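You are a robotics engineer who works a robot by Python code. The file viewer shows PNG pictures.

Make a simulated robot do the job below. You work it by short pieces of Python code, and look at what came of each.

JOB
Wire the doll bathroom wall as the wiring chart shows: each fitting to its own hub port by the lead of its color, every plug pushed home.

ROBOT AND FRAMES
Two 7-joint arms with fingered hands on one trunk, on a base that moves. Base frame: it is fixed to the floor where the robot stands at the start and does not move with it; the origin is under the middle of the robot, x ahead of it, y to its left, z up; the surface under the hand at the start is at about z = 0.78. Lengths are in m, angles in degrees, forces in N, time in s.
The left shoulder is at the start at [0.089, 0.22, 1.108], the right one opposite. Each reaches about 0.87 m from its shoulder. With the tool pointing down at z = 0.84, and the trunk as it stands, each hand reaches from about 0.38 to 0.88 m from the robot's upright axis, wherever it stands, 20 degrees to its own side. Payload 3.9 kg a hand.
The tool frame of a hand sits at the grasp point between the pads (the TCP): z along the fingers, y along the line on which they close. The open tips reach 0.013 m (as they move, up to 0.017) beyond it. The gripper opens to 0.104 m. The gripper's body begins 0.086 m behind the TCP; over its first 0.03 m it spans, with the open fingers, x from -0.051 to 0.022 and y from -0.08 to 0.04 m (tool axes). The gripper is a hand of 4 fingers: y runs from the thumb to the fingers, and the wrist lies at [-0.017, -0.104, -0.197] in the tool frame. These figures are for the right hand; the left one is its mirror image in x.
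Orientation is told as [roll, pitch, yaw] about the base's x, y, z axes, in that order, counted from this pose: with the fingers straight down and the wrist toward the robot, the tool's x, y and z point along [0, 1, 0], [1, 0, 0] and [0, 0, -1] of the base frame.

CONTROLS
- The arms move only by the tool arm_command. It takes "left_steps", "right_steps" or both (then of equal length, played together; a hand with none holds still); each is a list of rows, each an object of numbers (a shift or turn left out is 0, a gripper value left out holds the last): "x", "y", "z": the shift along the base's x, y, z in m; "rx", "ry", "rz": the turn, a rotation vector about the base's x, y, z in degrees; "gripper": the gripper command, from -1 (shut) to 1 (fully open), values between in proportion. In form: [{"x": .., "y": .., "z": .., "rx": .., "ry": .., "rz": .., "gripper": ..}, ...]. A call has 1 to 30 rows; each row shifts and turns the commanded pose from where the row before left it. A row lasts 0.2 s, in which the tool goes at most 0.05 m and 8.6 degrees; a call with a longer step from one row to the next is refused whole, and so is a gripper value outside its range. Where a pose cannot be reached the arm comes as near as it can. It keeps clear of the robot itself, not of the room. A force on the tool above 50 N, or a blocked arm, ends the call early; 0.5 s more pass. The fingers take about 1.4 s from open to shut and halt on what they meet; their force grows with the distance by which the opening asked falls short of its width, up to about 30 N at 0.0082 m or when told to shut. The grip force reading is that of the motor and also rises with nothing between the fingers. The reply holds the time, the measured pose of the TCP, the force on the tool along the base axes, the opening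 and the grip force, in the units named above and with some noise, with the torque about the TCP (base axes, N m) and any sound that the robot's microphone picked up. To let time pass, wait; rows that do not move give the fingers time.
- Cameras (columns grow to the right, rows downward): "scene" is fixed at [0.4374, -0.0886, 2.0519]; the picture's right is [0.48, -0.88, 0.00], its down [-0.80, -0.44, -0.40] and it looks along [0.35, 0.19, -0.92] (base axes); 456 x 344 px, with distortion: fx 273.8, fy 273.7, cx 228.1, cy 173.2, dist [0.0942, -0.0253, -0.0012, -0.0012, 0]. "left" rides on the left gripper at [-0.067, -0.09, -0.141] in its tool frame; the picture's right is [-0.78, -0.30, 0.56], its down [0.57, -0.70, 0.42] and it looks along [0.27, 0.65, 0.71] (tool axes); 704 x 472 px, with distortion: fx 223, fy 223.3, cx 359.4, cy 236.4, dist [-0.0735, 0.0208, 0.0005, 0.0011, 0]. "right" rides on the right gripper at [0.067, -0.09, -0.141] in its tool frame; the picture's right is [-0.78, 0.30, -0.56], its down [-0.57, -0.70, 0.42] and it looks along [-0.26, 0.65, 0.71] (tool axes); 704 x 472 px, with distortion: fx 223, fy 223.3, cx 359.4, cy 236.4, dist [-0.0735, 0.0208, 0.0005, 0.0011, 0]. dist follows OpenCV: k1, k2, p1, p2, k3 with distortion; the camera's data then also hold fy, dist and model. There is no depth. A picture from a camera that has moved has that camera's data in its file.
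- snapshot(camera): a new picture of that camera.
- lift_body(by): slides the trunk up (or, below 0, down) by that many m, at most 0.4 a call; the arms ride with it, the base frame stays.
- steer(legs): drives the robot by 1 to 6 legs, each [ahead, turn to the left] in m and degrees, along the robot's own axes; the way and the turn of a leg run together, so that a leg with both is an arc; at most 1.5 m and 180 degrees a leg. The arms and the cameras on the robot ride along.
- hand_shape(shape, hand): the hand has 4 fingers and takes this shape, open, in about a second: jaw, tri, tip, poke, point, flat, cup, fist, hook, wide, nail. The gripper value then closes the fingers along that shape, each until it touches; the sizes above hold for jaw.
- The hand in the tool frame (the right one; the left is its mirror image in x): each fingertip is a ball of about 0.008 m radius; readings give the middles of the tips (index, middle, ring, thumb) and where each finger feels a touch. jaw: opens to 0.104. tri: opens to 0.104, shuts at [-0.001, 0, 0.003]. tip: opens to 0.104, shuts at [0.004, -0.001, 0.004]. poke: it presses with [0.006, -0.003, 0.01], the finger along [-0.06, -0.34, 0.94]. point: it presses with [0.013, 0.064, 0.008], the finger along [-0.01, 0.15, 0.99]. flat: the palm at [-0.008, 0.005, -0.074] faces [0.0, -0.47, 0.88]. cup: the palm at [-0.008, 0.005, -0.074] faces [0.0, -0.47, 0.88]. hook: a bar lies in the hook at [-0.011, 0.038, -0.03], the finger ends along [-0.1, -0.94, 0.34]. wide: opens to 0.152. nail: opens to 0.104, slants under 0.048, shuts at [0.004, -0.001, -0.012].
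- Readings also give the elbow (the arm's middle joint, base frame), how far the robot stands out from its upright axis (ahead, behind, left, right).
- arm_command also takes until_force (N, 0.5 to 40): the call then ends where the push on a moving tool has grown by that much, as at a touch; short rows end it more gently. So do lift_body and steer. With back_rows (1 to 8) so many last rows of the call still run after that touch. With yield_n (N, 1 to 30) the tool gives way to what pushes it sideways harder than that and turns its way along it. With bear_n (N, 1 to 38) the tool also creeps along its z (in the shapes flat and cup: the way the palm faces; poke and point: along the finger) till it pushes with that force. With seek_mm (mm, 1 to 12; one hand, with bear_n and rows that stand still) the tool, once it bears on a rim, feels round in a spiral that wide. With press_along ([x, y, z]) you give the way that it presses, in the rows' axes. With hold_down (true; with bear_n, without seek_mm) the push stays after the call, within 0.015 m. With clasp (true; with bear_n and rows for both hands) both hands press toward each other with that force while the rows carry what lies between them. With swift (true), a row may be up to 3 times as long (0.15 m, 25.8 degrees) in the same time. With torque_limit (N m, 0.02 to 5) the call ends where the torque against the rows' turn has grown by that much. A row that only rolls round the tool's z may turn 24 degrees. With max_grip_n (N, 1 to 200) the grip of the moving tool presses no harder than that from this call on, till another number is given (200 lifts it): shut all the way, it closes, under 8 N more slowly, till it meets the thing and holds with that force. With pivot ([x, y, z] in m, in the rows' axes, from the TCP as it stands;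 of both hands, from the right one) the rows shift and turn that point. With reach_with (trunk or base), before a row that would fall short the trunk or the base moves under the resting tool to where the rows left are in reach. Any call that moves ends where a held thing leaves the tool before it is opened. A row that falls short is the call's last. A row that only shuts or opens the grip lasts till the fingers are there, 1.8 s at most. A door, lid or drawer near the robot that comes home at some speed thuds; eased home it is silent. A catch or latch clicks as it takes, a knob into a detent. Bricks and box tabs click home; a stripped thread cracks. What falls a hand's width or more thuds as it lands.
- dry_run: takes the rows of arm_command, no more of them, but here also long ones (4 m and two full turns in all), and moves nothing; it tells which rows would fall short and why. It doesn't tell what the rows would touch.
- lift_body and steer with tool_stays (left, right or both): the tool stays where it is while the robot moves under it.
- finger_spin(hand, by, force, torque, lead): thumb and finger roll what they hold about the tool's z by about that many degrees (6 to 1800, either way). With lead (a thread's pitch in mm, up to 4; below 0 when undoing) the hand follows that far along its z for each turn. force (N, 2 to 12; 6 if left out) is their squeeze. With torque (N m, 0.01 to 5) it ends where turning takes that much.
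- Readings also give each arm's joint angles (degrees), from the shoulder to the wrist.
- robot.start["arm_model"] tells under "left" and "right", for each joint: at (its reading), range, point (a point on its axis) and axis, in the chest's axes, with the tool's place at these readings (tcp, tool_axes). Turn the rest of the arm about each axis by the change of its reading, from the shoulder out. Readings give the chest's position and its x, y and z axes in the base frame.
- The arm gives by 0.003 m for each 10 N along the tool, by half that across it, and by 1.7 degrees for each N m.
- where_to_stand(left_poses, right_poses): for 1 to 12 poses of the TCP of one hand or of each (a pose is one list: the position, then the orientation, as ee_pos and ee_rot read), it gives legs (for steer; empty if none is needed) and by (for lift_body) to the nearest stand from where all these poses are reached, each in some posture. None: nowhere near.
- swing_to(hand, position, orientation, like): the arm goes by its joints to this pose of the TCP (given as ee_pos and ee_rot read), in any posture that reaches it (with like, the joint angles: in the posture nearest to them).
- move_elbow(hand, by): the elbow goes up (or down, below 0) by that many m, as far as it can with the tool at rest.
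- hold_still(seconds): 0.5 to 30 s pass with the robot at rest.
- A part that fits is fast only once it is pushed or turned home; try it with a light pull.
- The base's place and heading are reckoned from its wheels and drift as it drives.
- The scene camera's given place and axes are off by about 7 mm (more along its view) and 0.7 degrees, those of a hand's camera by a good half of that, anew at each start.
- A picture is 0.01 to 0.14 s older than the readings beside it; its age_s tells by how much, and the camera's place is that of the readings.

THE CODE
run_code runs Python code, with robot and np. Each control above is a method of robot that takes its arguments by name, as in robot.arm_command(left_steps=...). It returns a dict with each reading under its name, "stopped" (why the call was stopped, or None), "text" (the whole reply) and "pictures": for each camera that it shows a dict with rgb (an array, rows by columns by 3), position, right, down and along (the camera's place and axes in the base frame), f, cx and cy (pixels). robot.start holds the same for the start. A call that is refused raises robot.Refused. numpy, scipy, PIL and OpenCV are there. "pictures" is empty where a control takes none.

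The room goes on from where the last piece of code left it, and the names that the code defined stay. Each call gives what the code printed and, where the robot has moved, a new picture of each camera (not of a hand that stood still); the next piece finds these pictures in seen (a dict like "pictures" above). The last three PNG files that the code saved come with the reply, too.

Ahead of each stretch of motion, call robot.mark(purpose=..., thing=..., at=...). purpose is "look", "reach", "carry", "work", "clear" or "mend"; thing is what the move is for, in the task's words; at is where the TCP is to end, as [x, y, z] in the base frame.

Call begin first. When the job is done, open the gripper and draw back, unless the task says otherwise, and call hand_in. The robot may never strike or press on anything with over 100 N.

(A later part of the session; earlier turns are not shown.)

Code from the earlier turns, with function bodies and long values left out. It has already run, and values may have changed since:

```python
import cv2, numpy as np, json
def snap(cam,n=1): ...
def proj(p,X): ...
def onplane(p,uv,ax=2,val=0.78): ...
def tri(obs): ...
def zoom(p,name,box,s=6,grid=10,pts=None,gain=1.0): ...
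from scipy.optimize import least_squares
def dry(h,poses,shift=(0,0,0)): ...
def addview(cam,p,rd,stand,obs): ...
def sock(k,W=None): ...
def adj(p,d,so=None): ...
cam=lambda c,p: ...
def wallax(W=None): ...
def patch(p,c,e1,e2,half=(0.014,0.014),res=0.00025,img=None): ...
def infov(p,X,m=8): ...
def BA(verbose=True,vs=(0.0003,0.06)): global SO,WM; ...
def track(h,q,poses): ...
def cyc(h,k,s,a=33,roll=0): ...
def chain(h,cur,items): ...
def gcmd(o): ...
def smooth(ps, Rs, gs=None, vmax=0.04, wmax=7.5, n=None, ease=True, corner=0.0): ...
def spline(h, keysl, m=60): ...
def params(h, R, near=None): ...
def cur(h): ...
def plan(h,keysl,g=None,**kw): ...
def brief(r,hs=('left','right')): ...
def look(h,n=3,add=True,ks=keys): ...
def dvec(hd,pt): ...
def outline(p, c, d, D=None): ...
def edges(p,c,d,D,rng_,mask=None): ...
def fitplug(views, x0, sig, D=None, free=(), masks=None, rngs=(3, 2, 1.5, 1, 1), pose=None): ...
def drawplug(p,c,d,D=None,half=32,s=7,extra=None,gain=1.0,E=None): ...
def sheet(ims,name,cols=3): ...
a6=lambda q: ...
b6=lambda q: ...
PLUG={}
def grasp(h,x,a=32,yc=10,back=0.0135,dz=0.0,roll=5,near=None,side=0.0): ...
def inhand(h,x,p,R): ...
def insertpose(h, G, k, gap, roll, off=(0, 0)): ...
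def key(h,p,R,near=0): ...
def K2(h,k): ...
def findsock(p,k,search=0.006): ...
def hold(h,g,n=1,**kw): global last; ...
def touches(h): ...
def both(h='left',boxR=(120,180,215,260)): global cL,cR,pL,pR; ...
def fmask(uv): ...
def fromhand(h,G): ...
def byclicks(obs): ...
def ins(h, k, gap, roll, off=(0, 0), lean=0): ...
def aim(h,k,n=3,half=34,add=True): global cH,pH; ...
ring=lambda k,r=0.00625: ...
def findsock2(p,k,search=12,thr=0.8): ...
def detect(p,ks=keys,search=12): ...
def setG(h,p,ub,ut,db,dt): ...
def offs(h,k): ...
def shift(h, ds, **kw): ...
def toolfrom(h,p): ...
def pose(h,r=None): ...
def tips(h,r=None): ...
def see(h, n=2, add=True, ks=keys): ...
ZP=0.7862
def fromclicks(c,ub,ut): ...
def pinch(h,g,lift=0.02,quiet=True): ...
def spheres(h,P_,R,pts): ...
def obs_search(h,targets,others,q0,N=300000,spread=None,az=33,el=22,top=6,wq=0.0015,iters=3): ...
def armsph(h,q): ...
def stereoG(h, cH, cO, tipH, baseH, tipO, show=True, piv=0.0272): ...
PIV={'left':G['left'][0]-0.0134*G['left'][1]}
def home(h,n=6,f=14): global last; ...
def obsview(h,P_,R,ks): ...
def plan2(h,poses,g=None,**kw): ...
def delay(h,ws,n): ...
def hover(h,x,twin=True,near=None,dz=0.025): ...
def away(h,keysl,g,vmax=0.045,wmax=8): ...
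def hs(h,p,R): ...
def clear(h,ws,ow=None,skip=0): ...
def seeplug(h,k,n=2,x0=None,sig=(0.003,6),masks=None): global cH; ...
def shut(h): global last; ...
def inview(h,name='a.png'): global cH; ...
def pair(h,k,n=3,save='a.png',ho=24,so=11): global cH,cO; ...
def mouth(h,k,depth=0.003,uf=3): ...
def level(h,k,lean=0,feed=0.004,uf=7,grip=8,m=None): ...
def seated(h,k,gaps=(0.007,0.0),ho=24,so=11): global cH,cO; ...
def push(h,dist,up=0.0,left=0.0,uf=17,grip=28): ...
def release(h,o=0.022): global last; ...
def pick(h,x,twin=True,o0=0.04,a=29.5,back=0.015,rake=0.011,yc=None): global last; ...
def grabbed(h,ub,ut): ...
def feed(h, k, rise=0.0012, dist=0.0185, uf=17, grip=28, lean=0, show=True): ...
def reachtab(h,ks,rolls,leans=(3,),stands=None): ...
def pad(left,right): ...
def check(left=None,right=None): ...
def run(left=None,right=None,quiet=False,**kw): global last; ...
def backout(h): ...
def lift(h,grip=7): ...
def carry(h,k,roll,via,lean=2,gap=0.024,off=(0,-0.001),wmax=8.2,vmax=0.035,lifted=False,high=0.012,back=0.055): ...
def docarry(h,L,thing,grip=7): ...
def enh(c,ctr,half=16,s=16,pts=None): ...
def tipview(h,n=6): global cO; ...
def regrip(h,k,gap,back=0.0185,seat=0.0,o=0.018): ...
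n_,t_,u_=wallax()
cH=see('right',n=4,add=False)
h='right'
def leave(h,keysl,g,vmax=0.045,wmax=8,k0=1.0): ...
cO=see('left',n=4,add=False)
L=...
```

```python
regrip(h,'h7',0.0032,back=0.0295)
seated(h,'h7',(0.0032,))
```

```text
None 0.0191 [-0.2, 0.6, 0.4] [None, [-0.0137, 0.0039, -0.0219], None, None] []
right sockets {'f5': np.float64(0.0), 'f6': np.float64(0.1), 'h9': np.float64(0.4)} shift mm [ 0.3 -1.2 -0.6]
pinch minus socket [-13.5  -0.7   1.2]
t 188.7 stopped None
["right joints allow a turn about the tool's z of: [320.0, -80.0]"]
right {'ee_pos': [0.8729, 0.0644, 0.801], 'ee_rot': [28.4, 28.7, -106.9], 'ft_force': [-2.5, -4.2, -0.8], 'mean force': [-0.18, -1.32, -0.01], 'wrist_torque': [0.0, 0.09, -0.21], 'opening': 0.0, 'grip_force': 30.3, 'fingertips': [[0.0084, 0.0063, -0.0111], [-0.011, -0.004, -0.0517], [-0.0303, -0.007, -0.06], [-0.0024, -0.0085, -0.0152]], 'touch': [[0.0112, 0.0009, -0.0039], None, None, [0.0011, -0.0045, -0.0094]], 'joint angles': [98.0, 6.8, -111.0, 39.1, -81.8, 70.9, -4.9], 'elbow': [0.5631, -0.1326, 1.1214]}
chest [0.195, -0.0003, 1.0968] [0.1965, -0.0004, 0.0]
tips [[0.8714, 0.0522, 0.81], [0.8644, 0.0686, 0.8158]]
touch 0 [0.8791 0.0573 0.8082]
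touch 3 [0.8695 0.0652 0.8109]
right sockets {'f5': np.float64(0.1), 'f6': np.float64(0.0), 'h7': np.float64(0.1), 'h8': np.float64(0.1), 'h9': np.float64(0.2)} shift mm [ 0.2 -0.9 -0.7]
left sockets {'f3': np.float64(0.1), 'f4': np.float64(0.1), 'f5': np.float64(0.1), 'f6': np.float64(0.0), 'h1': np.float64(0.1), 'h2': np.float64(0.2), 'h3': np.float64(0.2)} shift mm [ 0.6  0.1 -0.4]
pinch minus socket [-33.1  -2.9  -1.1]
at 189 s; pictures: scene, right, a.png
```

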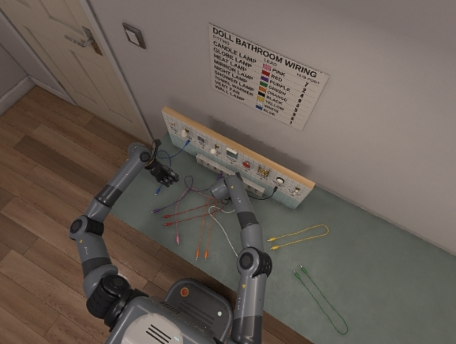

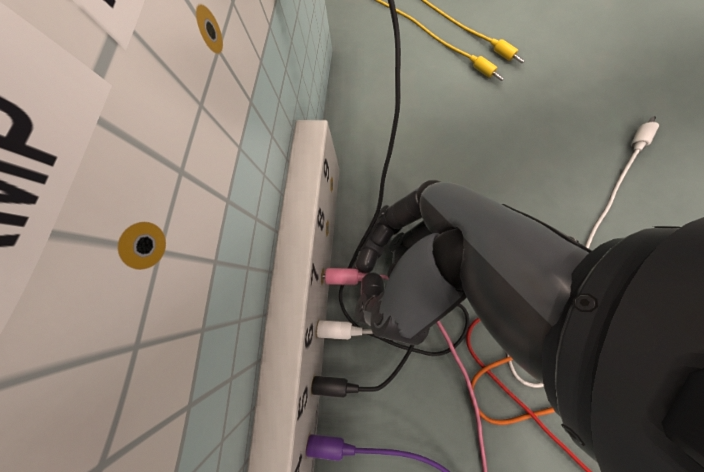

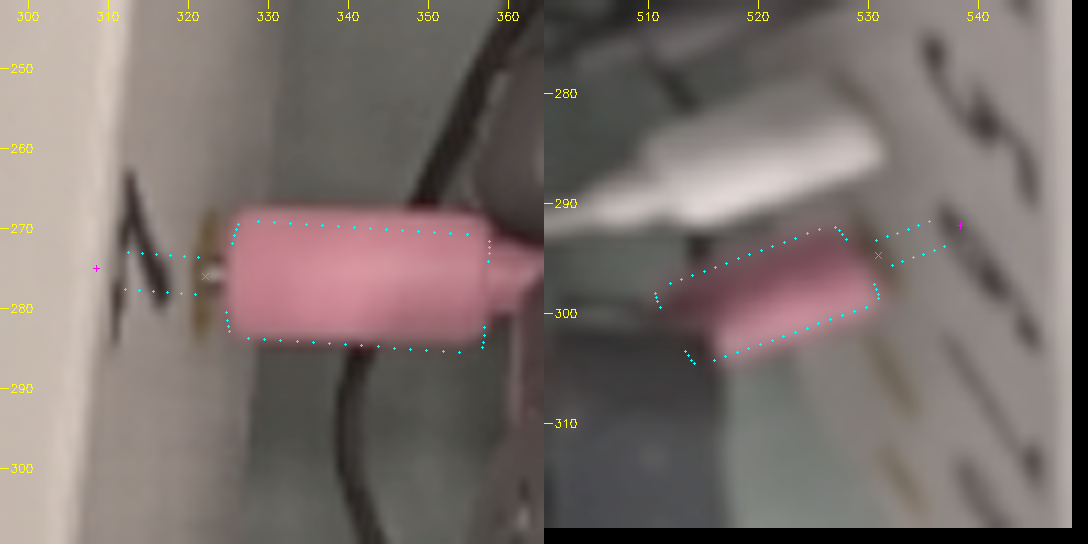

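```python
r=push(h,0.015,left=0.003,up=0.0008,uf=22,grip=30)
seated(h,'h7',(0.0,))
```

```text
t 190.7 stopped stopped in row 6 (right hand): the force on the tool changed by as much as was asked; the commanded pose now lies on the row's line, as far along as the tool got
["right joints allow a turn about the tool's z of: [330.0, -80.0]", 'heard: snap', "stopped in row 6 (right hand): the force on the tool changed by as much as was asked; the commanded pose now lies on the row's line, as far along as the tool got"]
right {'ee_pos': [0.8747, 0.0686, 0.7976], 'ee_rot': [27.8, 28.6, -107.4], 'ft_force': [-7.2, -3.8, 0.1], 'wrist_torque': [0.03, -0.01, -0.18], 'opening': 0.0, 'grip_force': 30.1, 'fingertips': [[0.0068, 0.004, -0.0116], [-0.0107, -0.0029, -0.0572], [-0.0294, -0.005, -0.0645], [-0.0016, -0.0011, -0.0194]], 'touch': [[0.009, -0.0001, -0.01], None, None, [0.0046, -0.0019, -0.0136]], 'joint angles': [96.6, 4.7, -110.6, 34.9, -81.4, 71.5, -6.9], 'elbow': [0.5578, -0.1223, 1.1119]}
chest [0.1939, 0.0003, 1.0971] [0.1968, -0.0004, 0.0]
tips [[0.8723, 0.0589, 0.8075], [0.8627, 0.0652, 0.8125]]
touch 0 [0.876  0.0617 0.8091]
touch 3 [0.871  0.0644 0.811 ]
right sockets {'f5': np.float64(0.0), 'h8': np.float64(0.2), 'h9': np.float64(0.2)} shift mm [ 1.5 -0.  -0.3]
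left sockets {'f3': np.float64(0.1), 'f4': np.float64(0.1), 'f5': np.float64(0.0), 'f6': np.float64(0.1), 'h1': np.float64(0.1), 'h2': np.float64(0.1), 'h3': np.float64(0.1)} shift mm [-0.   0.6  0.9]
pinch minus socket [-30.6   2.   -5.5]
at 191 s; pictures: scene, right, a.png
```

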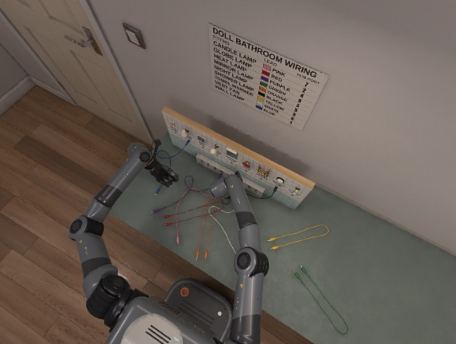

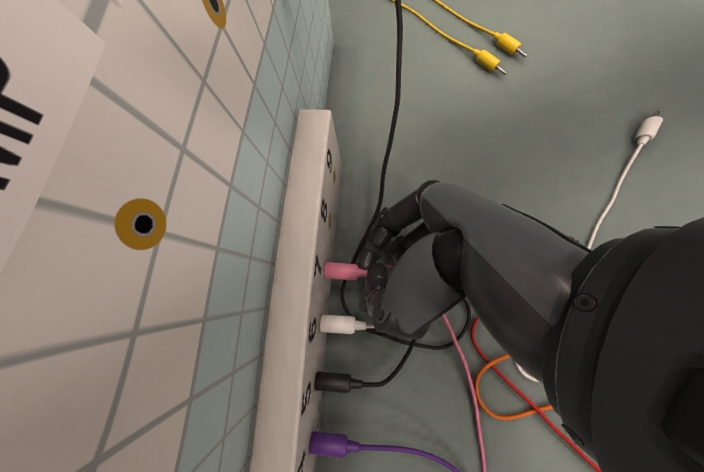

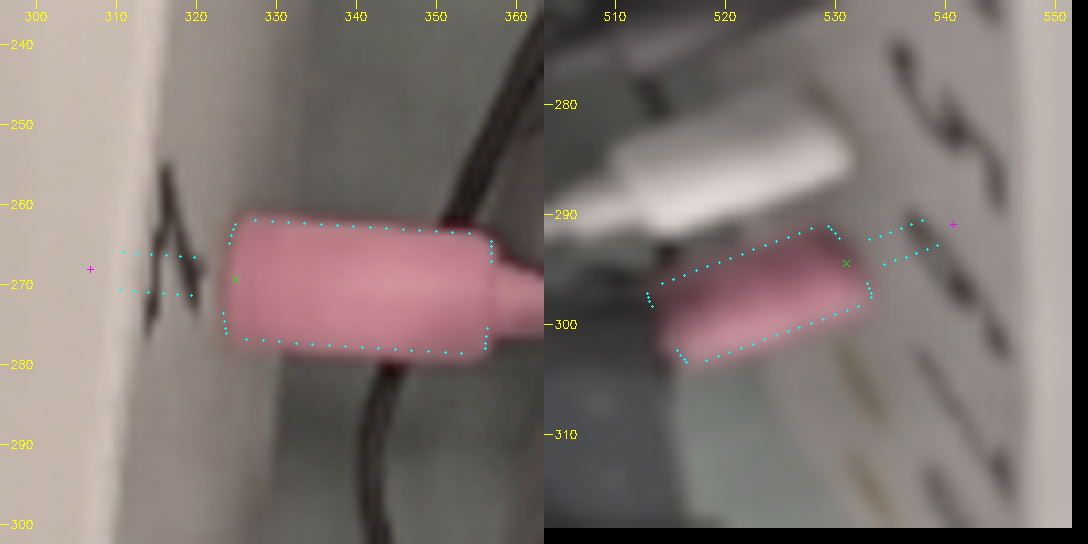

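```python
robot.mark(purpose='clear',thing='pink plug in hub port 7',at=[float(v) for v in pose(h)[0]])
release(h)
cS=cam('scene',snap('scene',8))
zoom(cS,'a.png',(280,252,320,292),20,gain=1.4,grid=5)
cH=see(h,add=False);zoom(cH,'b.png',(300,220,420,340),6,gain=1.5)
ims=[drawplug(cS,PLUG[k][:3],dvec(PLUG[k][3],0),half=12,s=16,gain=1.4) for k in ('yellow1','yellow2','or1','or2','pink1','wh1')];sheet(ims,'c.png')
```

```text
None 0.0241 [0.9, 0.6, -0.1] None []
right sockets {'f5': np.float64(0.0), 'h8': np.float64(0.0), 'h9': np.float64(0.2)} shift mm [ 0.7 -0.2  0.2]
at 192 s; pictures: scene, right, a.png, b.png, c.png
```

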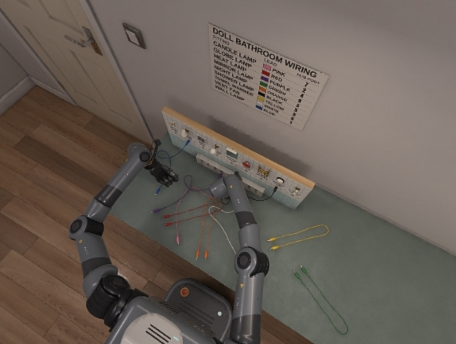

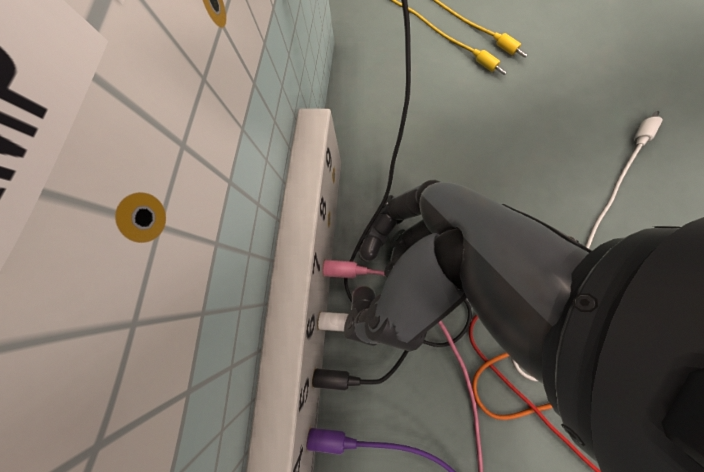

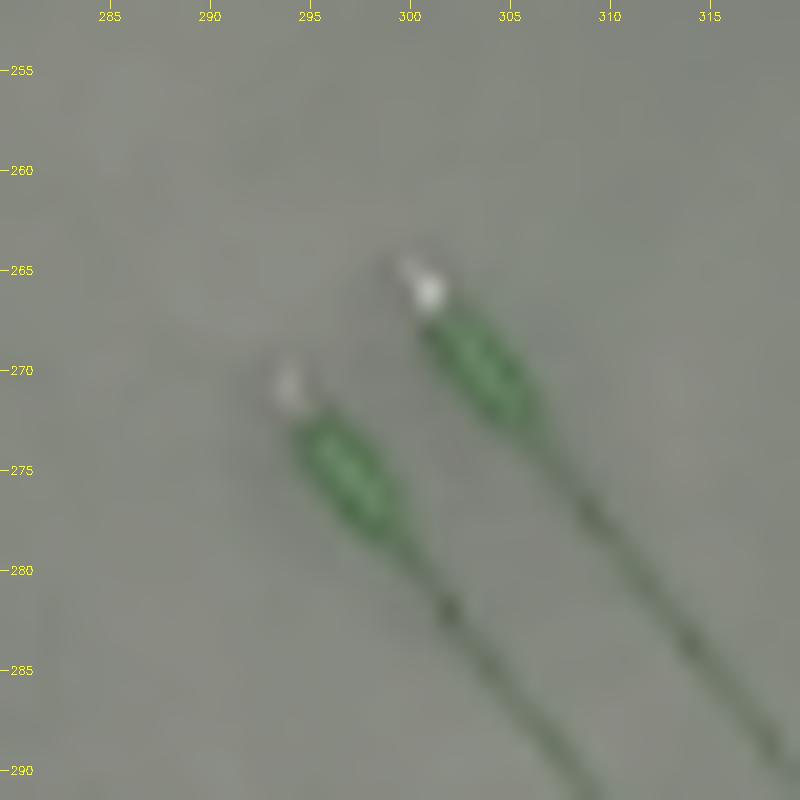

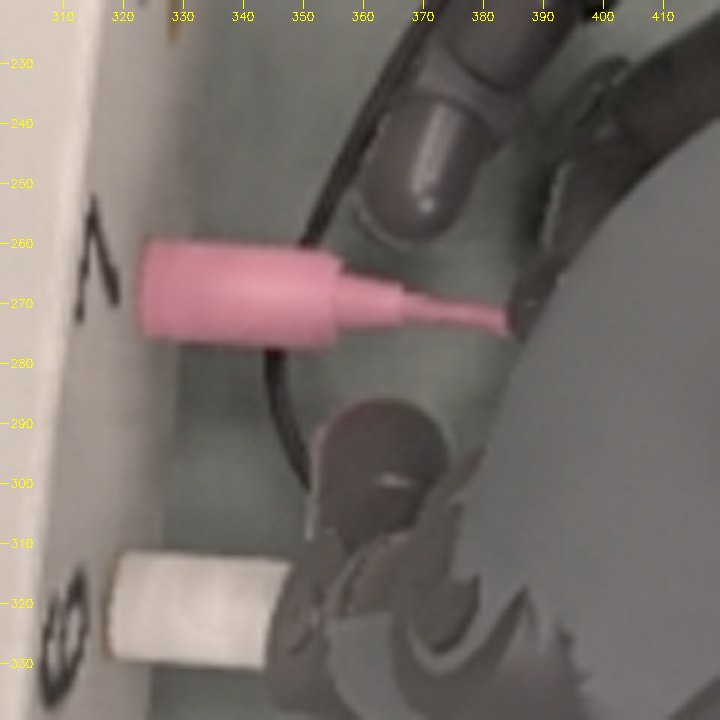

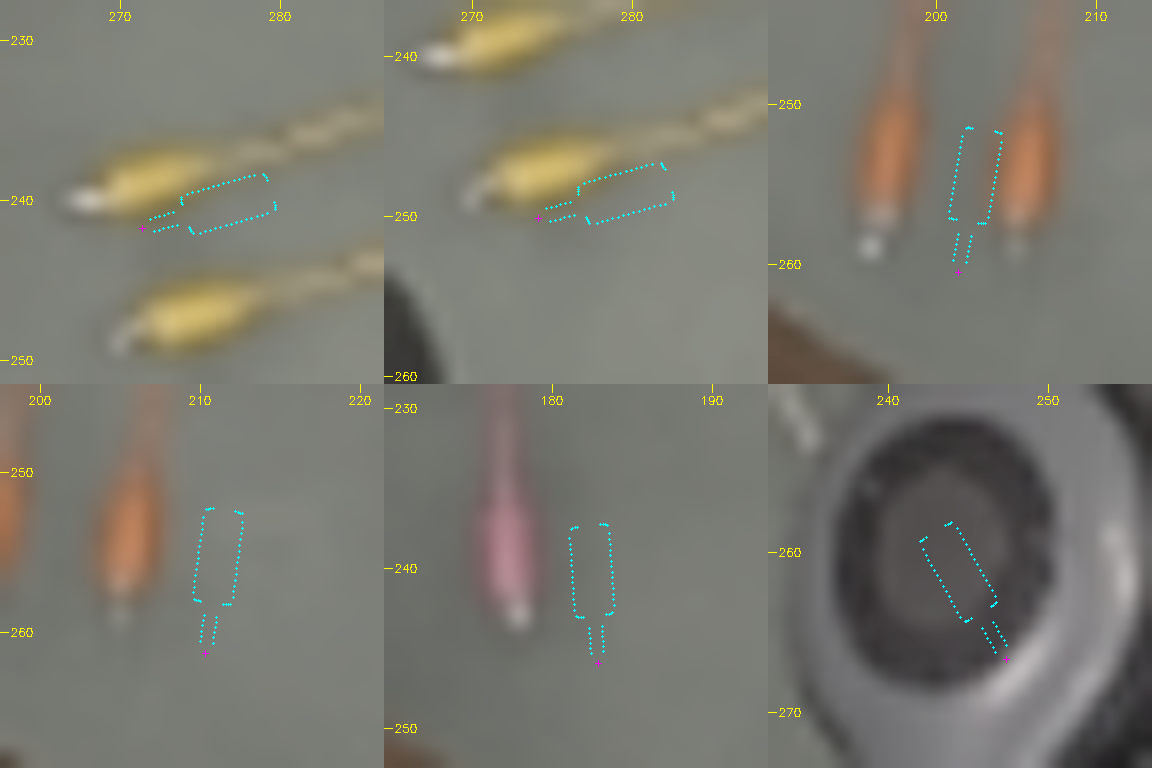

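```python
X=[PLUG[k][:3] for k in ('yellow1','yellow2','or1','or2','pink1')]+[sock('f8'),sock('f6'),sock('f4'),sock('f2')]
uv=np.array([(269.5,239.7),(272.3,248.0),(196.8,256.4),(205.2,257.2),(177.6,241.7),(292.3,194.6),(261,178.3),(231.3,162.7),(202.6,147)])
sg=np.r_[[0.007]*3,[np.radians(0.7)]*3]
s=least_squares(lambda d:np.r_[(proj(adj(cS,d),X)-uv).ravel()/0.4,d/sg],np.zeros(6),x_scale=sg,loss='soft_l1');DS=s.x;print((proj(adj(cS,DS),X)-uv).round(1))
def scene(n=8): return adj(cam('scene',snap('scene',n)),DS)
cS=scene()
def fromrear(c,uf,ur):
    f,r=onplane(c,[uf,ur],2,ZP);d=f-r;return np.r_[f,np.degrees(np.arctan2(d[1],d[0])),0]
PLUG['green1']=fromrear(cS,(295.2,272.6),(299.2,278.6));PLUG['green2']=fromrear(cS,(301.8,267.6),(305.9,273.2));print(PLUG['green1'],PLUG['green2'])
hv=hover(h,PLUG['green1'],near=55);print(hv,cur(h))
L=away(h,[(np.array([0.76,-0.08,0.90]),10,29,18),(np.array([0.68,-0.28,0.87]),45,29,6),hv],0.04)
print(len(L),check(right=L));clear(h,L,skip=0)
sheet([drawplug(cS,PLUG[k][:3],dvec(PLUG[k][3],0),half=12,s=16,gain=1.4) for k in ('green1','green2')],'a.png')
```

```text
[[-0.1  0.1]
 [-0.2  0.1]
 [ 0.1 -0.1]
 [ 0.6 -0.1]
 [-0.1  0.2]
 [ 0.1  0.2]
 [-0.1 -0.2]
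 [-0.1 -0.4]
 [ 0.1  0.2]]
[ 0.6590221  -0.32135534  0.7862     59.75442822  0.        ] [ 0.69155213 -0.33868059  0.7862     61.94645225  0.        ]
(array([ 0.64445549, -0.32844827,  0.80215566]), np.float64(54.7544282158121), 29.5, 3) (array([0.87387646, 0.06995295, 0.79756745]), np.float64(-16.85103499033402), np.float64(27.89522432023661), np.float64(28.562663262587765))
13 every row is in reach
right clearance wall/lamps/table/other [0.032 0.035 0.023 0.167] at rows [0 0 0 0]
at 192 s; pictures: scene, a.png
```

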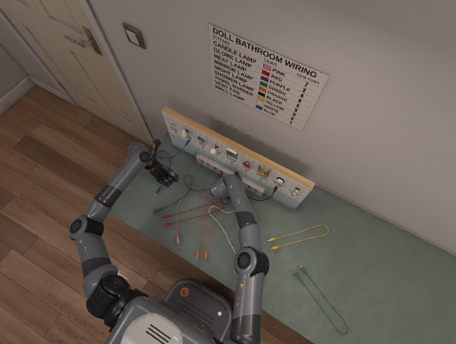

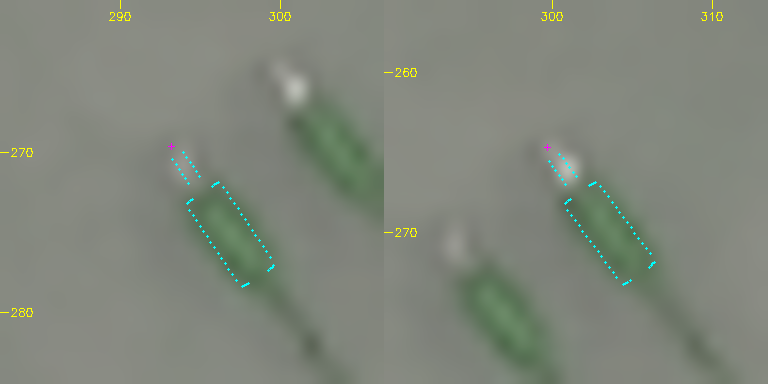

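```python
robot.mark(purpose='reach',thing='green lead plug',at=[float(v) for v in hv[0]])
r=run(right=L)
x=seeplug(h,'green1')
```

```text
t 195.0 stopped None
["right joints allow a turn about the tool's z of: [300.0, -130.0]"]
right {'ee_pos': [0.6441, -0.3285, 0.8009], 'ee_rot': [29.6, 2.9, -35.2], 'ft_force': [-0.5, 0.8, 0.3], 'wrist_torque': [0.04, -0.02, 0.01], 'opening': 0.04, 'grip_force': 0.1, 'fingertips': [[0.0099, 0.0276, -0.0117], [-0.0109, -0.0034, -0.0461], [-0.0307, -0.0071, -0.0545], [0.0002, -0.0292, -0.0133]], 'joint angles': [102.0, 115.5, -132.2, 128.6, -141.8, 26.6, -69.6], 'elbow': [0.2691, -0.4978, 1.1878]}
chest [0.1938, 0.0001, 1.0995] [0.1965, -0.0004, 0.0]
right sockets {'h9': np.float64(0.1)} shift mm [ 0.1 -0.6 -0.1]
green1 [ 6.5860e-01 -3.2250e-01  7.8620e-01  6.1942e+01 -1.7000e-03] [1.000e-04 1.000e-04 5.953e-01] moved mm [-0.4 -1.1]
at 195 s; pictures: scene, right, a.png
```

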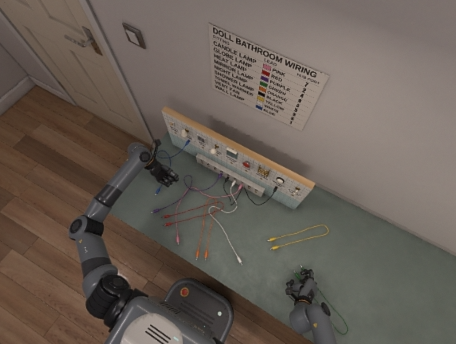

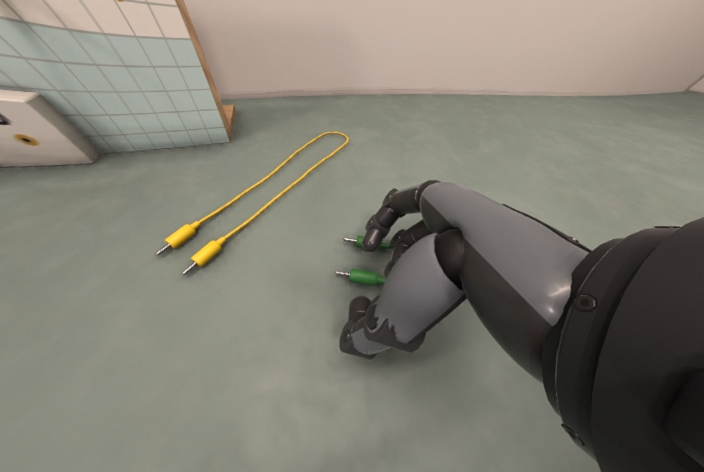

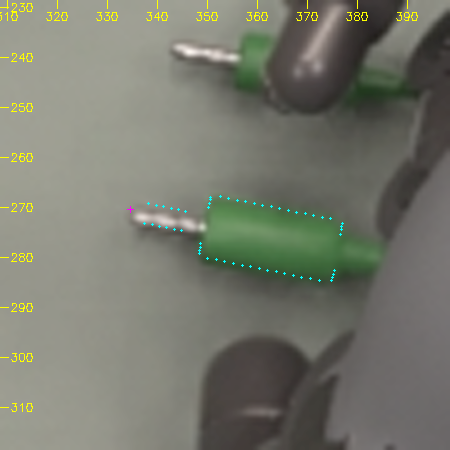

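```python
if pick(h,x,back=0.0165): shut(h)
inview(h)
```

```text
None 0.0193
tips [[0.6604, -0.3385, 0.791], [0.6284, -0.3253, 0.7904]]
tips [[0.6584, -0.3391, 0.7907], [0.6264, -0.3259, 0.7901]]
touch 2 [ 0.6385 -0.3832  0.781 ]
touch 3 [ 0.6275 -0.3291  0.7799]
t 200.4 stopped None
["right joints allow a turn about the tool's z of: [310.0, -10.0]"]
right {'ee_pos': [0.6444, -0.3313, 0.7776], 'ee_rot': [29.6, 3.0, -35.0], 'ft_force': [0.5, 0.4, 2.4], 'wrist_torque': [-0.01, 0.04, 0.03], 'opening': 0.0063, 'grip_force': 3.6, 'fingertips': [[0.0079, 0.0081, -0.0123], [-0.0118, -0.0031, -0.05], [-0.0305, -0.0073, -0.0583], [0.0013, -0.0151, -0.0138]], 'touch': [[0.0054, 0.0031, -0.0089], None, None, [-0.0003, -0.0076, -0.0094]], 'joint angles': [100.1, 109.8, -133.9, 127.1, -152.4, 25.6, -56.8], 'elbow': [0.2987, -0.4994, 1.1918]}
chest [0.1936, 0.0002, 1.0995] [0.1966, -0.0004, 0.0]
tips [[0.6521, -0.3357, 0.7918], [0.6293, -0.3277, 0.791]]
touch 0 [ 0.6476 -0.3331  0.7878]
touch 3 [ 0.6357 -0.3312  0.786 ]
at 200 s; pictures: scene, right, a.png
```

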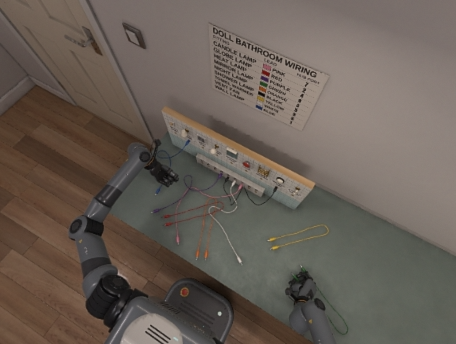

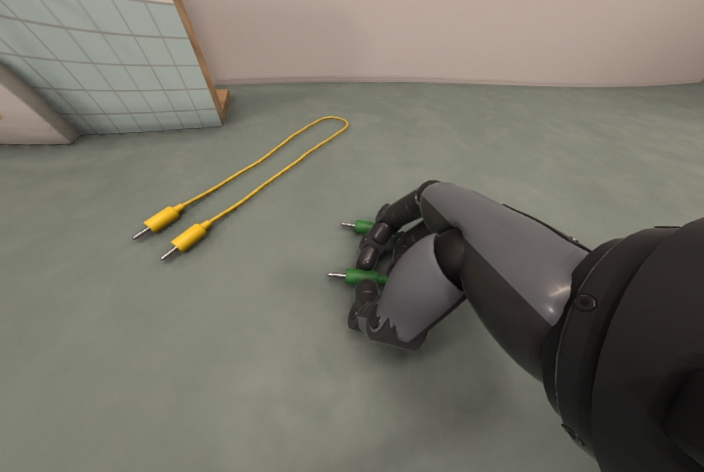

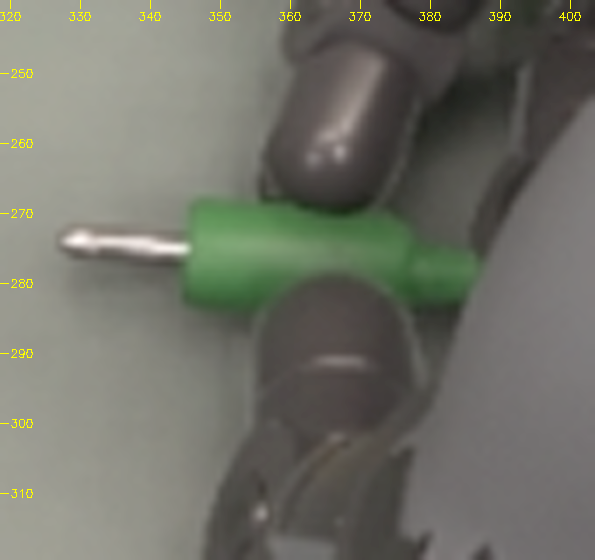

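```python
grabbed(h,(345.3,275.7),(327.2,274.0))
L=carry(h,'h8',28,[(np.array([0.75,-0.25,0.88]),35,29,10),(np.array([0.785,-0.07,0.88]),0,29,22)],lean=4,off=(0,0),high=0.035)
for w in L[-7:]: v=w[0]+w[1]@PIV[h]-sock('h8');print(np.round([v@n_*1e3,v@t_*1e3,v@u_*1e3]))
cO=see('left',n=4,add=False);cS=scene()
zoom(cO,'a.png',(420,200,680,420),4,gain=1.5)
zoom(cS,'b.png',(190,150,300,240),9,gain=1.4)
```

```text
a_eff 30.3 skew 14.3 [ 0.0152 -0.008  -0.0029]
18 every row is in reach
right clearance wall/lamps/table/other [0.025 0.027 0.011 0.199] at rows [17 17 17 17]
right clearance wall/lamps/table/other [-0.001  0.002  0.011  0.202] at rows [0 0 0 0]
lens at home [0.888 0.033 0.98 ]
[-118. -123.   74.]
[-112.  -90.   68.]
[-106.  -58.   58.]
[-98. -29.  43.]
[-81.  -6.  25.]
[-54.  -2.   6.]
[-39.  -2.  -3.]
left sockets {'f3': np.float64(0.2), 'f4': np.float64(0.1), 'f5': np.float64(0.1), 'f6': np.float64(0.1), 'h1': np.float64(0.1), 'h2': np.float64(0.1), 'h3': np.float64(0.1), 'h9': np.float64(0.4)} shift mm [ 1.1 -1.   0.5]
at 200 s; pictures: scene, a.png, b.png
```

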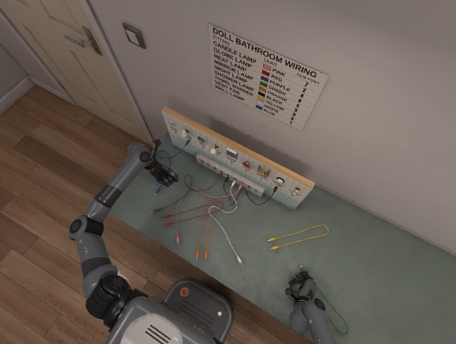

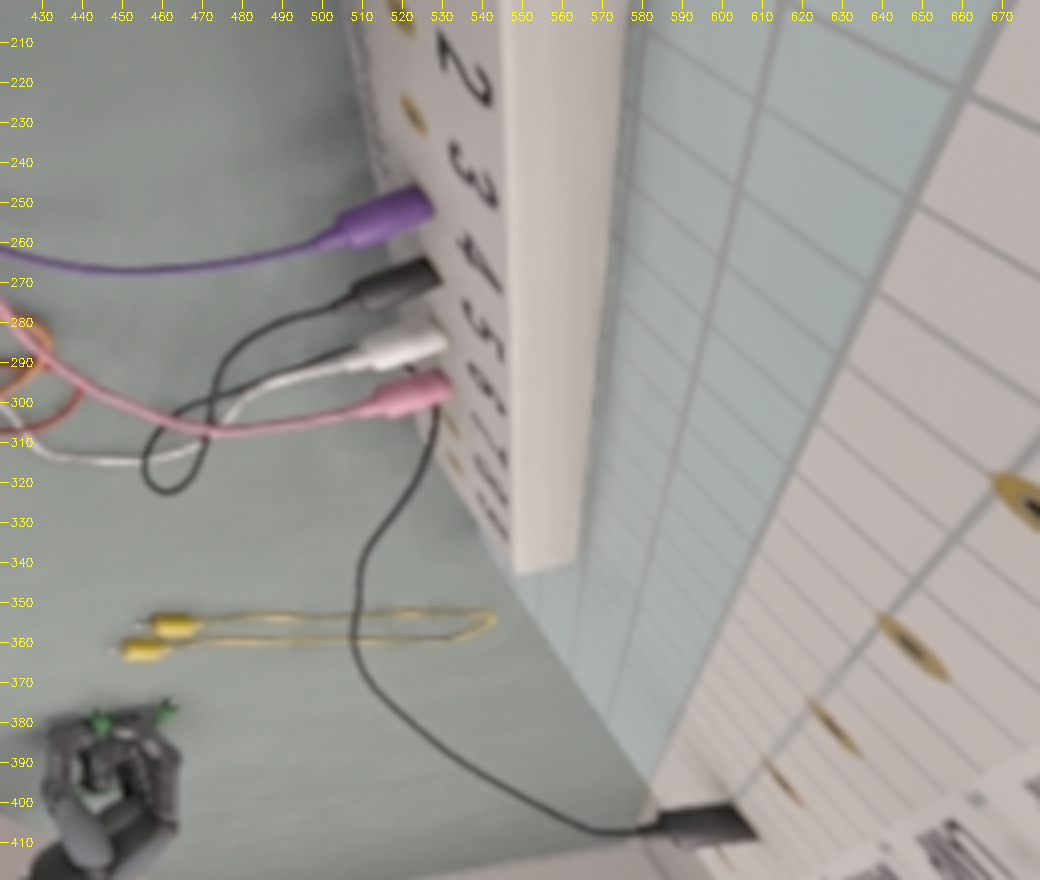

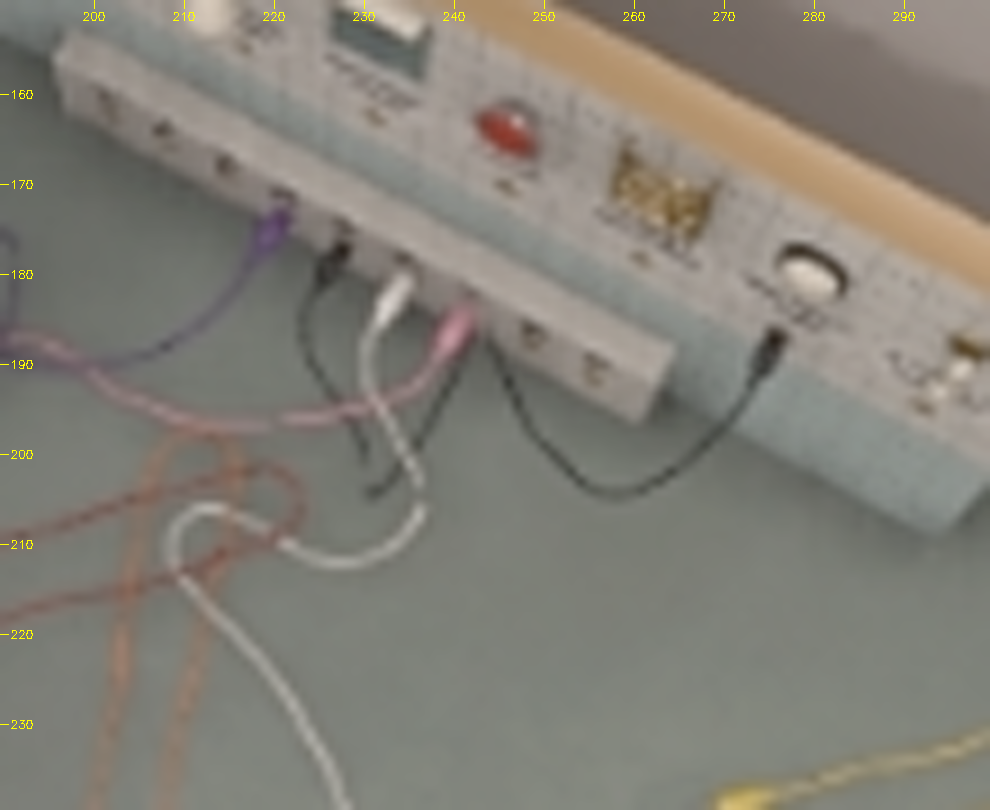

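```python
A=np.array([(529,303),(527,312),(522,322),(515,331),(510,340),(508.5,350),(508,360),(512,370),(525,383),(545,396),(567,407)],float)
B=np.array([(243.5,188),(246,193),(249,198),(253,202.5),(257.5,204.3),(262,203.5),(266,201),(270,197),(273,193)],float)
nb=len(B);Bi=np.c_[np.interp(np.linspace(0,nb-1,200),range(nb),B[:,0]),np.interp(np.linspace(0,nb-1,200),range(nb),B[:,1])]
for a in A:
    res=[tri([(cO,a),(cS,b)]) for b in Bi];E=np.array([np.sum(np.abs(e)) for _,e in res])
    loc=[i for i in range(len(E)) if E[i]<=E[max(i-1,0)] and E[i]<=E[min(i+1,len(E)-1)] and E[i]<2.5]
    print(a,[(np.round([(res[i][0]-sock('h8'))@v*1e3 for v in (n_,t_,u_)]).tolist(),round(E[i],1)) for i in loc])
```

```text
[529. 303.] [([20.0, -106.0, -51.0], np.float64(0.1))]
[527. 312.] [([-17.0, 19.0, 13.0], np.float64(1.8)), ([6.0, -104.0, -35.0], np.float64(0.1))]
[522. 322.] [([-27.0, 10.0, 22.0], np.float64(0.1)), ([-28.0, 9.0, 22.0], np.float64(0.1)), ([-12.0, -101.0, -19.0], np.float64(0.1))]
[515. 331.] [([-41.0, -9.0, 25.0], np.float64(0.1)), ([-41.0, -10.0, 24.0], np.float64(0.1)), ([-33.0, -93.0, -5.0], np.float64(0.0))]
[510. 340.] [([-53.0, -27.0, 29.0], np.float64(0.0)), ([-49.0, -82.0, 11.0], np.float64(0.1)), ([-49.0, -83.0, 11.0], np.float64(0.1))]
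[508.5 350. ] [([-62.0, -43.0, 38.0], np.float64(0.0)), ([-63.0, -57.0, 33.0], np.float64(1.9)), ([-63.0, -59.0, 33.0], np.float64(1.6)), ([-62.0, -61.0, 32.0], np.float64(1.5)), ([-62.0, -63.0, 32.0], np.float64(1.4)), ([-62.0, -64.0, 31.0], np.float64(1.1)), ([-62.0, -66.0, 31.0], np.float64(1.0)), ([-62.0, -68.0, 30.0], np.float64(0.9)), ([-61.0, -71.0, 29.0], np.float64(0.6)), ([-61.0, -75.0, 28.0], np.float64(0.3)), ([-60.0, -77.0, 28.0], np.float64(0.0))]
[508. 360.] [([-69.0, -54.0, 49.0], np.float64(0.1)), ([-69.0, -55.0, 48.0], np.float64(0.1)), ([-70.0, -58.0, 48.0], np.float64(0.1)), ([-69.0, -59.0, 47.0], np.float64(0.0)), ([-69.0, -60.0, 47.0], np.float64(0.0)), ([-69.0, -62.0, 47.0], np.float64(0.1)), ([-68.0, -67.0, 46.0], np.float64(0.6)), ([-68.0, -70.0, 45.0], np.float64(0.9)), ([-68.0, -72.0, 44.0], np.float64(1.0)), ([-68.0, -74.0, 44.0], np.float64(1.1)), ([-67.0, -77.0, 43.0], np.float64(1.6))]
[512. 370.] [([-71.0, -45.0, 66.0], np.float64(0.0)), ([-73.0, -59.0, 62.0], np.float64(1.8)), ([-72.0, -61.0, 62.0], np.float64(1.7)), ([-72.0, -65.0, 61.0], np.float64(1.2)), ([-72.0, -69.0, 60.0], np.float64(0.9)), ([-71.0, -70.0, 60.0], np.float64(0.7)), ([-71.0, -72.0, 60.0], np.float64(0.6)), ([-71.0, -77.0, 59.0], np.float64(0.1)), ([-70.0, -78.0, 58.0], np.float64(0.1)), ([-70.0, -79.0, 58.0], np.float64(0.1))]
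[525. 383.] [([-64.0, -17.0, 91.0], np.float64(0.0)), ([-61.0, -96.0, 77.0], np.float64(0.1))]
[545. 396.] [([-53.0, 7.0, 113.0], np.float64(1.9)), ([-43.0, -107.0, 97.0], np.float64(0.1))]
[567. 407.] [([-23.0, -113.0, 114.0], np.float64(0.0))]
at 200 s; pictures: none, as the robot has not moved
```

```python
L=carry(h,'h8',28,[(np.array([0.75,-0.25,0.89]),35,29,10),(np.array([0.79,-0.05,0.915]),-3,29,22)],lean=4,off=(0,0),high=0.075,back=0.004,vmax=0.032)
for w in L[-9:]: v=w[0]+w[1]@PIV[h]-sock('h8');print(np.round([v@n_*1e3,v@t_*1e3,v@u_*1e3]))
```

```text
20 every row is in reach
right clearance wall/lamps/table/other [0.025 0.027 0.011 0.2  ] at rows [19 19 19 19]
right clearance wall/lamps/table/other [-0.001  0.002  0.011  0.202] at rows [0 0 0 0]
lens at home [0.888 0.033 0.98 ]
[-121. -148.  104.]
[-113. -117.  105.]
[-103.  -87.  104.]
[-89. -59.  99.]
[-71. -35.  89.]
[-54. -15.  72.]
[-43.  -3.  45.]
[-40.  -2.  13.]
[-39.  -2.  -3.]
at 200 s; pictures: scene
```

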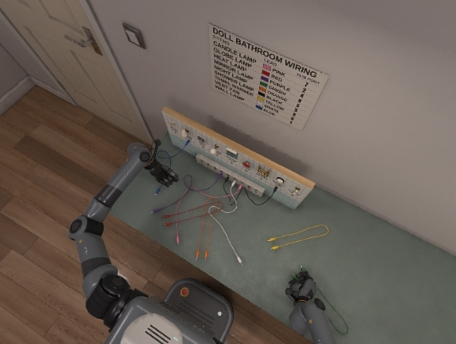

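```python
L=carry(h,'h8',28,[(np.array([0.75,-0.25,0.89]),35,29,10),(np.array([0.79,-0.02,0.915]),-5,29,23)],lean=4,off=(0,0),high=0.07,back=0.006,vmax=0.032)
r=docarry(h,L,'green lead plug to hub port 8')
pair(h,'h8');tipview(h)
```

```text
21 every row is in reach
right clearance wall/lamps/table/other [0.025 0.027 0.011 0.2  ] at rows [20 20 20 20]
right clearance wall/lamps/table/other [-0.001  0.002  0.011  0.202] at rows [0 0 0 0]
lens at home [0.888 0.033 0.98 ]
t 205.1 stopped None
["right joints allow a turn about the tool's z of: [360.0, -120.0]"]
right {'ee_pos': [0.8642, 0.0279, 0.8002], 'ee_rot': [26.8, 28.4, -106.2], 'ft_force': [0.3, -1.4, -0.5], 'wrist_torque': [-0.01, -0.01, 0.02], 'opening': 0.0043, 'grip_force': 3.2, 'fingertips': [[0.0079, 0.0076, -0.0116], [-0.0112, -0.0028, -0.0564], [-0.0306, -0.0049, -0.0631], [0.0004, -0.014, -0.0127]], 'touch': [[0.0053, 0.0032, -0.0071], None, None, [0.0021, -0.0081, -0.0083]], 'joint angles': [92.3, 17.5, -98.1, 51.0, -96.6, 74.6, -3.9], 'elbow': [0.5728, -0.1869, 1.1162]}
chest [0.1939, 0.0003, 1.0992] [0.1965, -0.0004, 0.0]
right sockets {'f6': np.float64(0.0), 'h8': np.float64(0.1), 'h9': np.float64(0.1)} shift mm [ 0.4 -1.3 -0.1]
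left sockets {'f3': np.float64(0.2), 'f4': np.float64(0.2), 'f5': np.float64(0.2), 'f6': np.float64(0.1), 'h1': np.float64(0.1), 'h2': np.float64(0.1), 'h3': np.float64(0.1)} shift mm [ 1.2 -0.9  0.4]
tip minus socket (in, left, up) mm [-10.7  -0.    0.7] heading-wall 0.1 pitch 3.8
predicted own base/tip [[345.3, 275.7], [327.0, 274.0]] other tip [[525.5 308.9]]
left sockets {'f3': np.float64(0.2), 'f4': np.float64(0.2), 'f5': np.float64(0.3), 'f6': np.float64(0.1), 'h1': np.float64(0.1), 'h2': np.float64(0.1), 'h3': np.float64(0.1)} shift mm [ 1.2 -0.9  0.4]
at 205 s; pictures: scene, right, a.png, b.png
```

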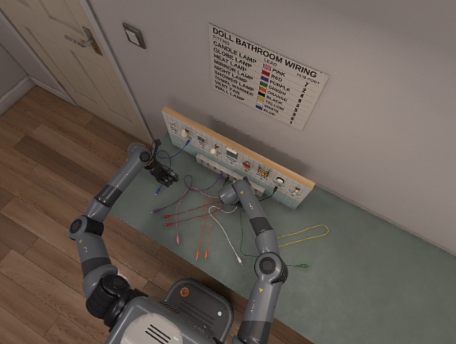

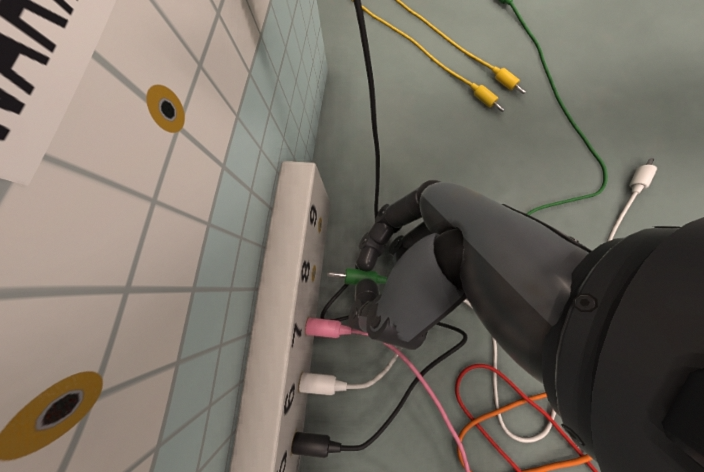

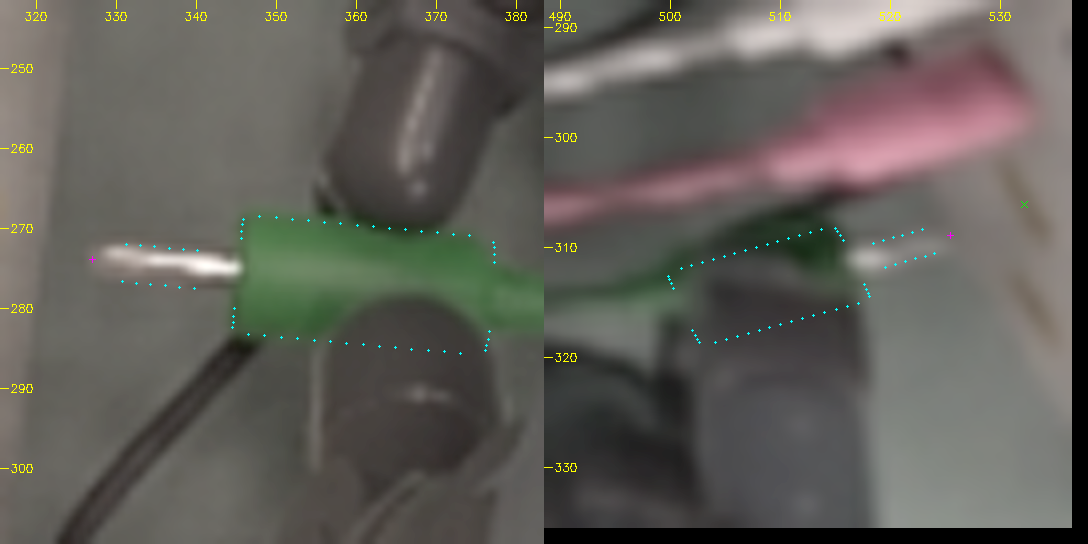

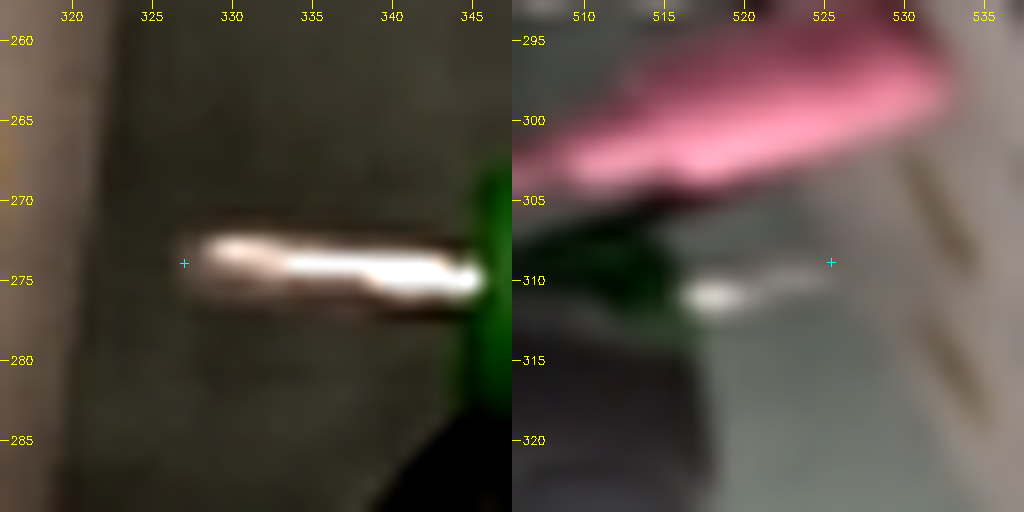

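```python
stereoG(h,cH,cO,(327.2,274.0),(345.3,275.6),(525.6,309.0),show=False)
robot.mark(purpose='work',thing='green plug into hub port 8',at=[float(v) for v in pose(h)[0]+0.024*n_])
r=mouth(h,'h8')
pair(h,'h8')
```

```text
resid [array([-0.1,  0. ]), array([-0.1,  0. ])] pinch to tip 0.0291 a_eff 28.5 skew 15.6
tip minus socket (in, left, up) mm [-10.9  -0.    0.9] heading-wall 0.5 pitch 5.9
t 206.6 stopped None
["right joints allow a turn about the tool's z of: [360.0, -120.0]"]
right {'ee_pos': [0.8779, 0.0272, 0.7974], 'ee_rot': [26.8, 28.4, -106.2], 'ft_force': [-2.5, 0.3, 0.3], 'wrist_torque': [-0.01, -0.04, 0.04], 'opening': 0.0044, 'grip_force': 5.1, 'fingertips': [[0.0075, 0.0069, -0.0119], [-0.011, -0.0039, -0.0527], [-0.03, -0.006, -0.0601], [0.0004, -0.014, -0.0127]], 'touch': [[0.0039, 0.0031, -0.0074], None, None, [0.0032, -0.0086, -0.0067]], 'joint angles': [91.5, 15.2, -97.8, 45.5, -96.3, 74.2, -7.2], 'elbow': [0.5733, -0.1768, 1.1123]}
chest [0.1936, 0.0003, 1.0992] [0.1965, -0.0004, 0.0]
right sockets {'f6': np.float64(0.1), 'h8': np.float64(0.2), 'h9': np.float64(0.3)} shift mm [ 1.9 -0.8 -0.2]
left sockets {'f3': np.float64(0.2), 'f4': np.float64(0.1), 'f5': np.float64(0.2), 'f6': np.float64(0.1), 'h1': np.float64(0.1), 'h2': np.float64(0.1), 'h3': np.float64(0.2)} shift mm [ 1.1 -0.8  0.5]
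tip minus socket (in, left, up) mm [ 2.6  0.8 -0.8] heading-wall 0.6 pitch 5.9
predicted own base/tip [[345.5, 275.6], [327.2, 274.0]] other tip [[533.6 304.7]]
at 207 s; pictures: scene, right, a.png
```

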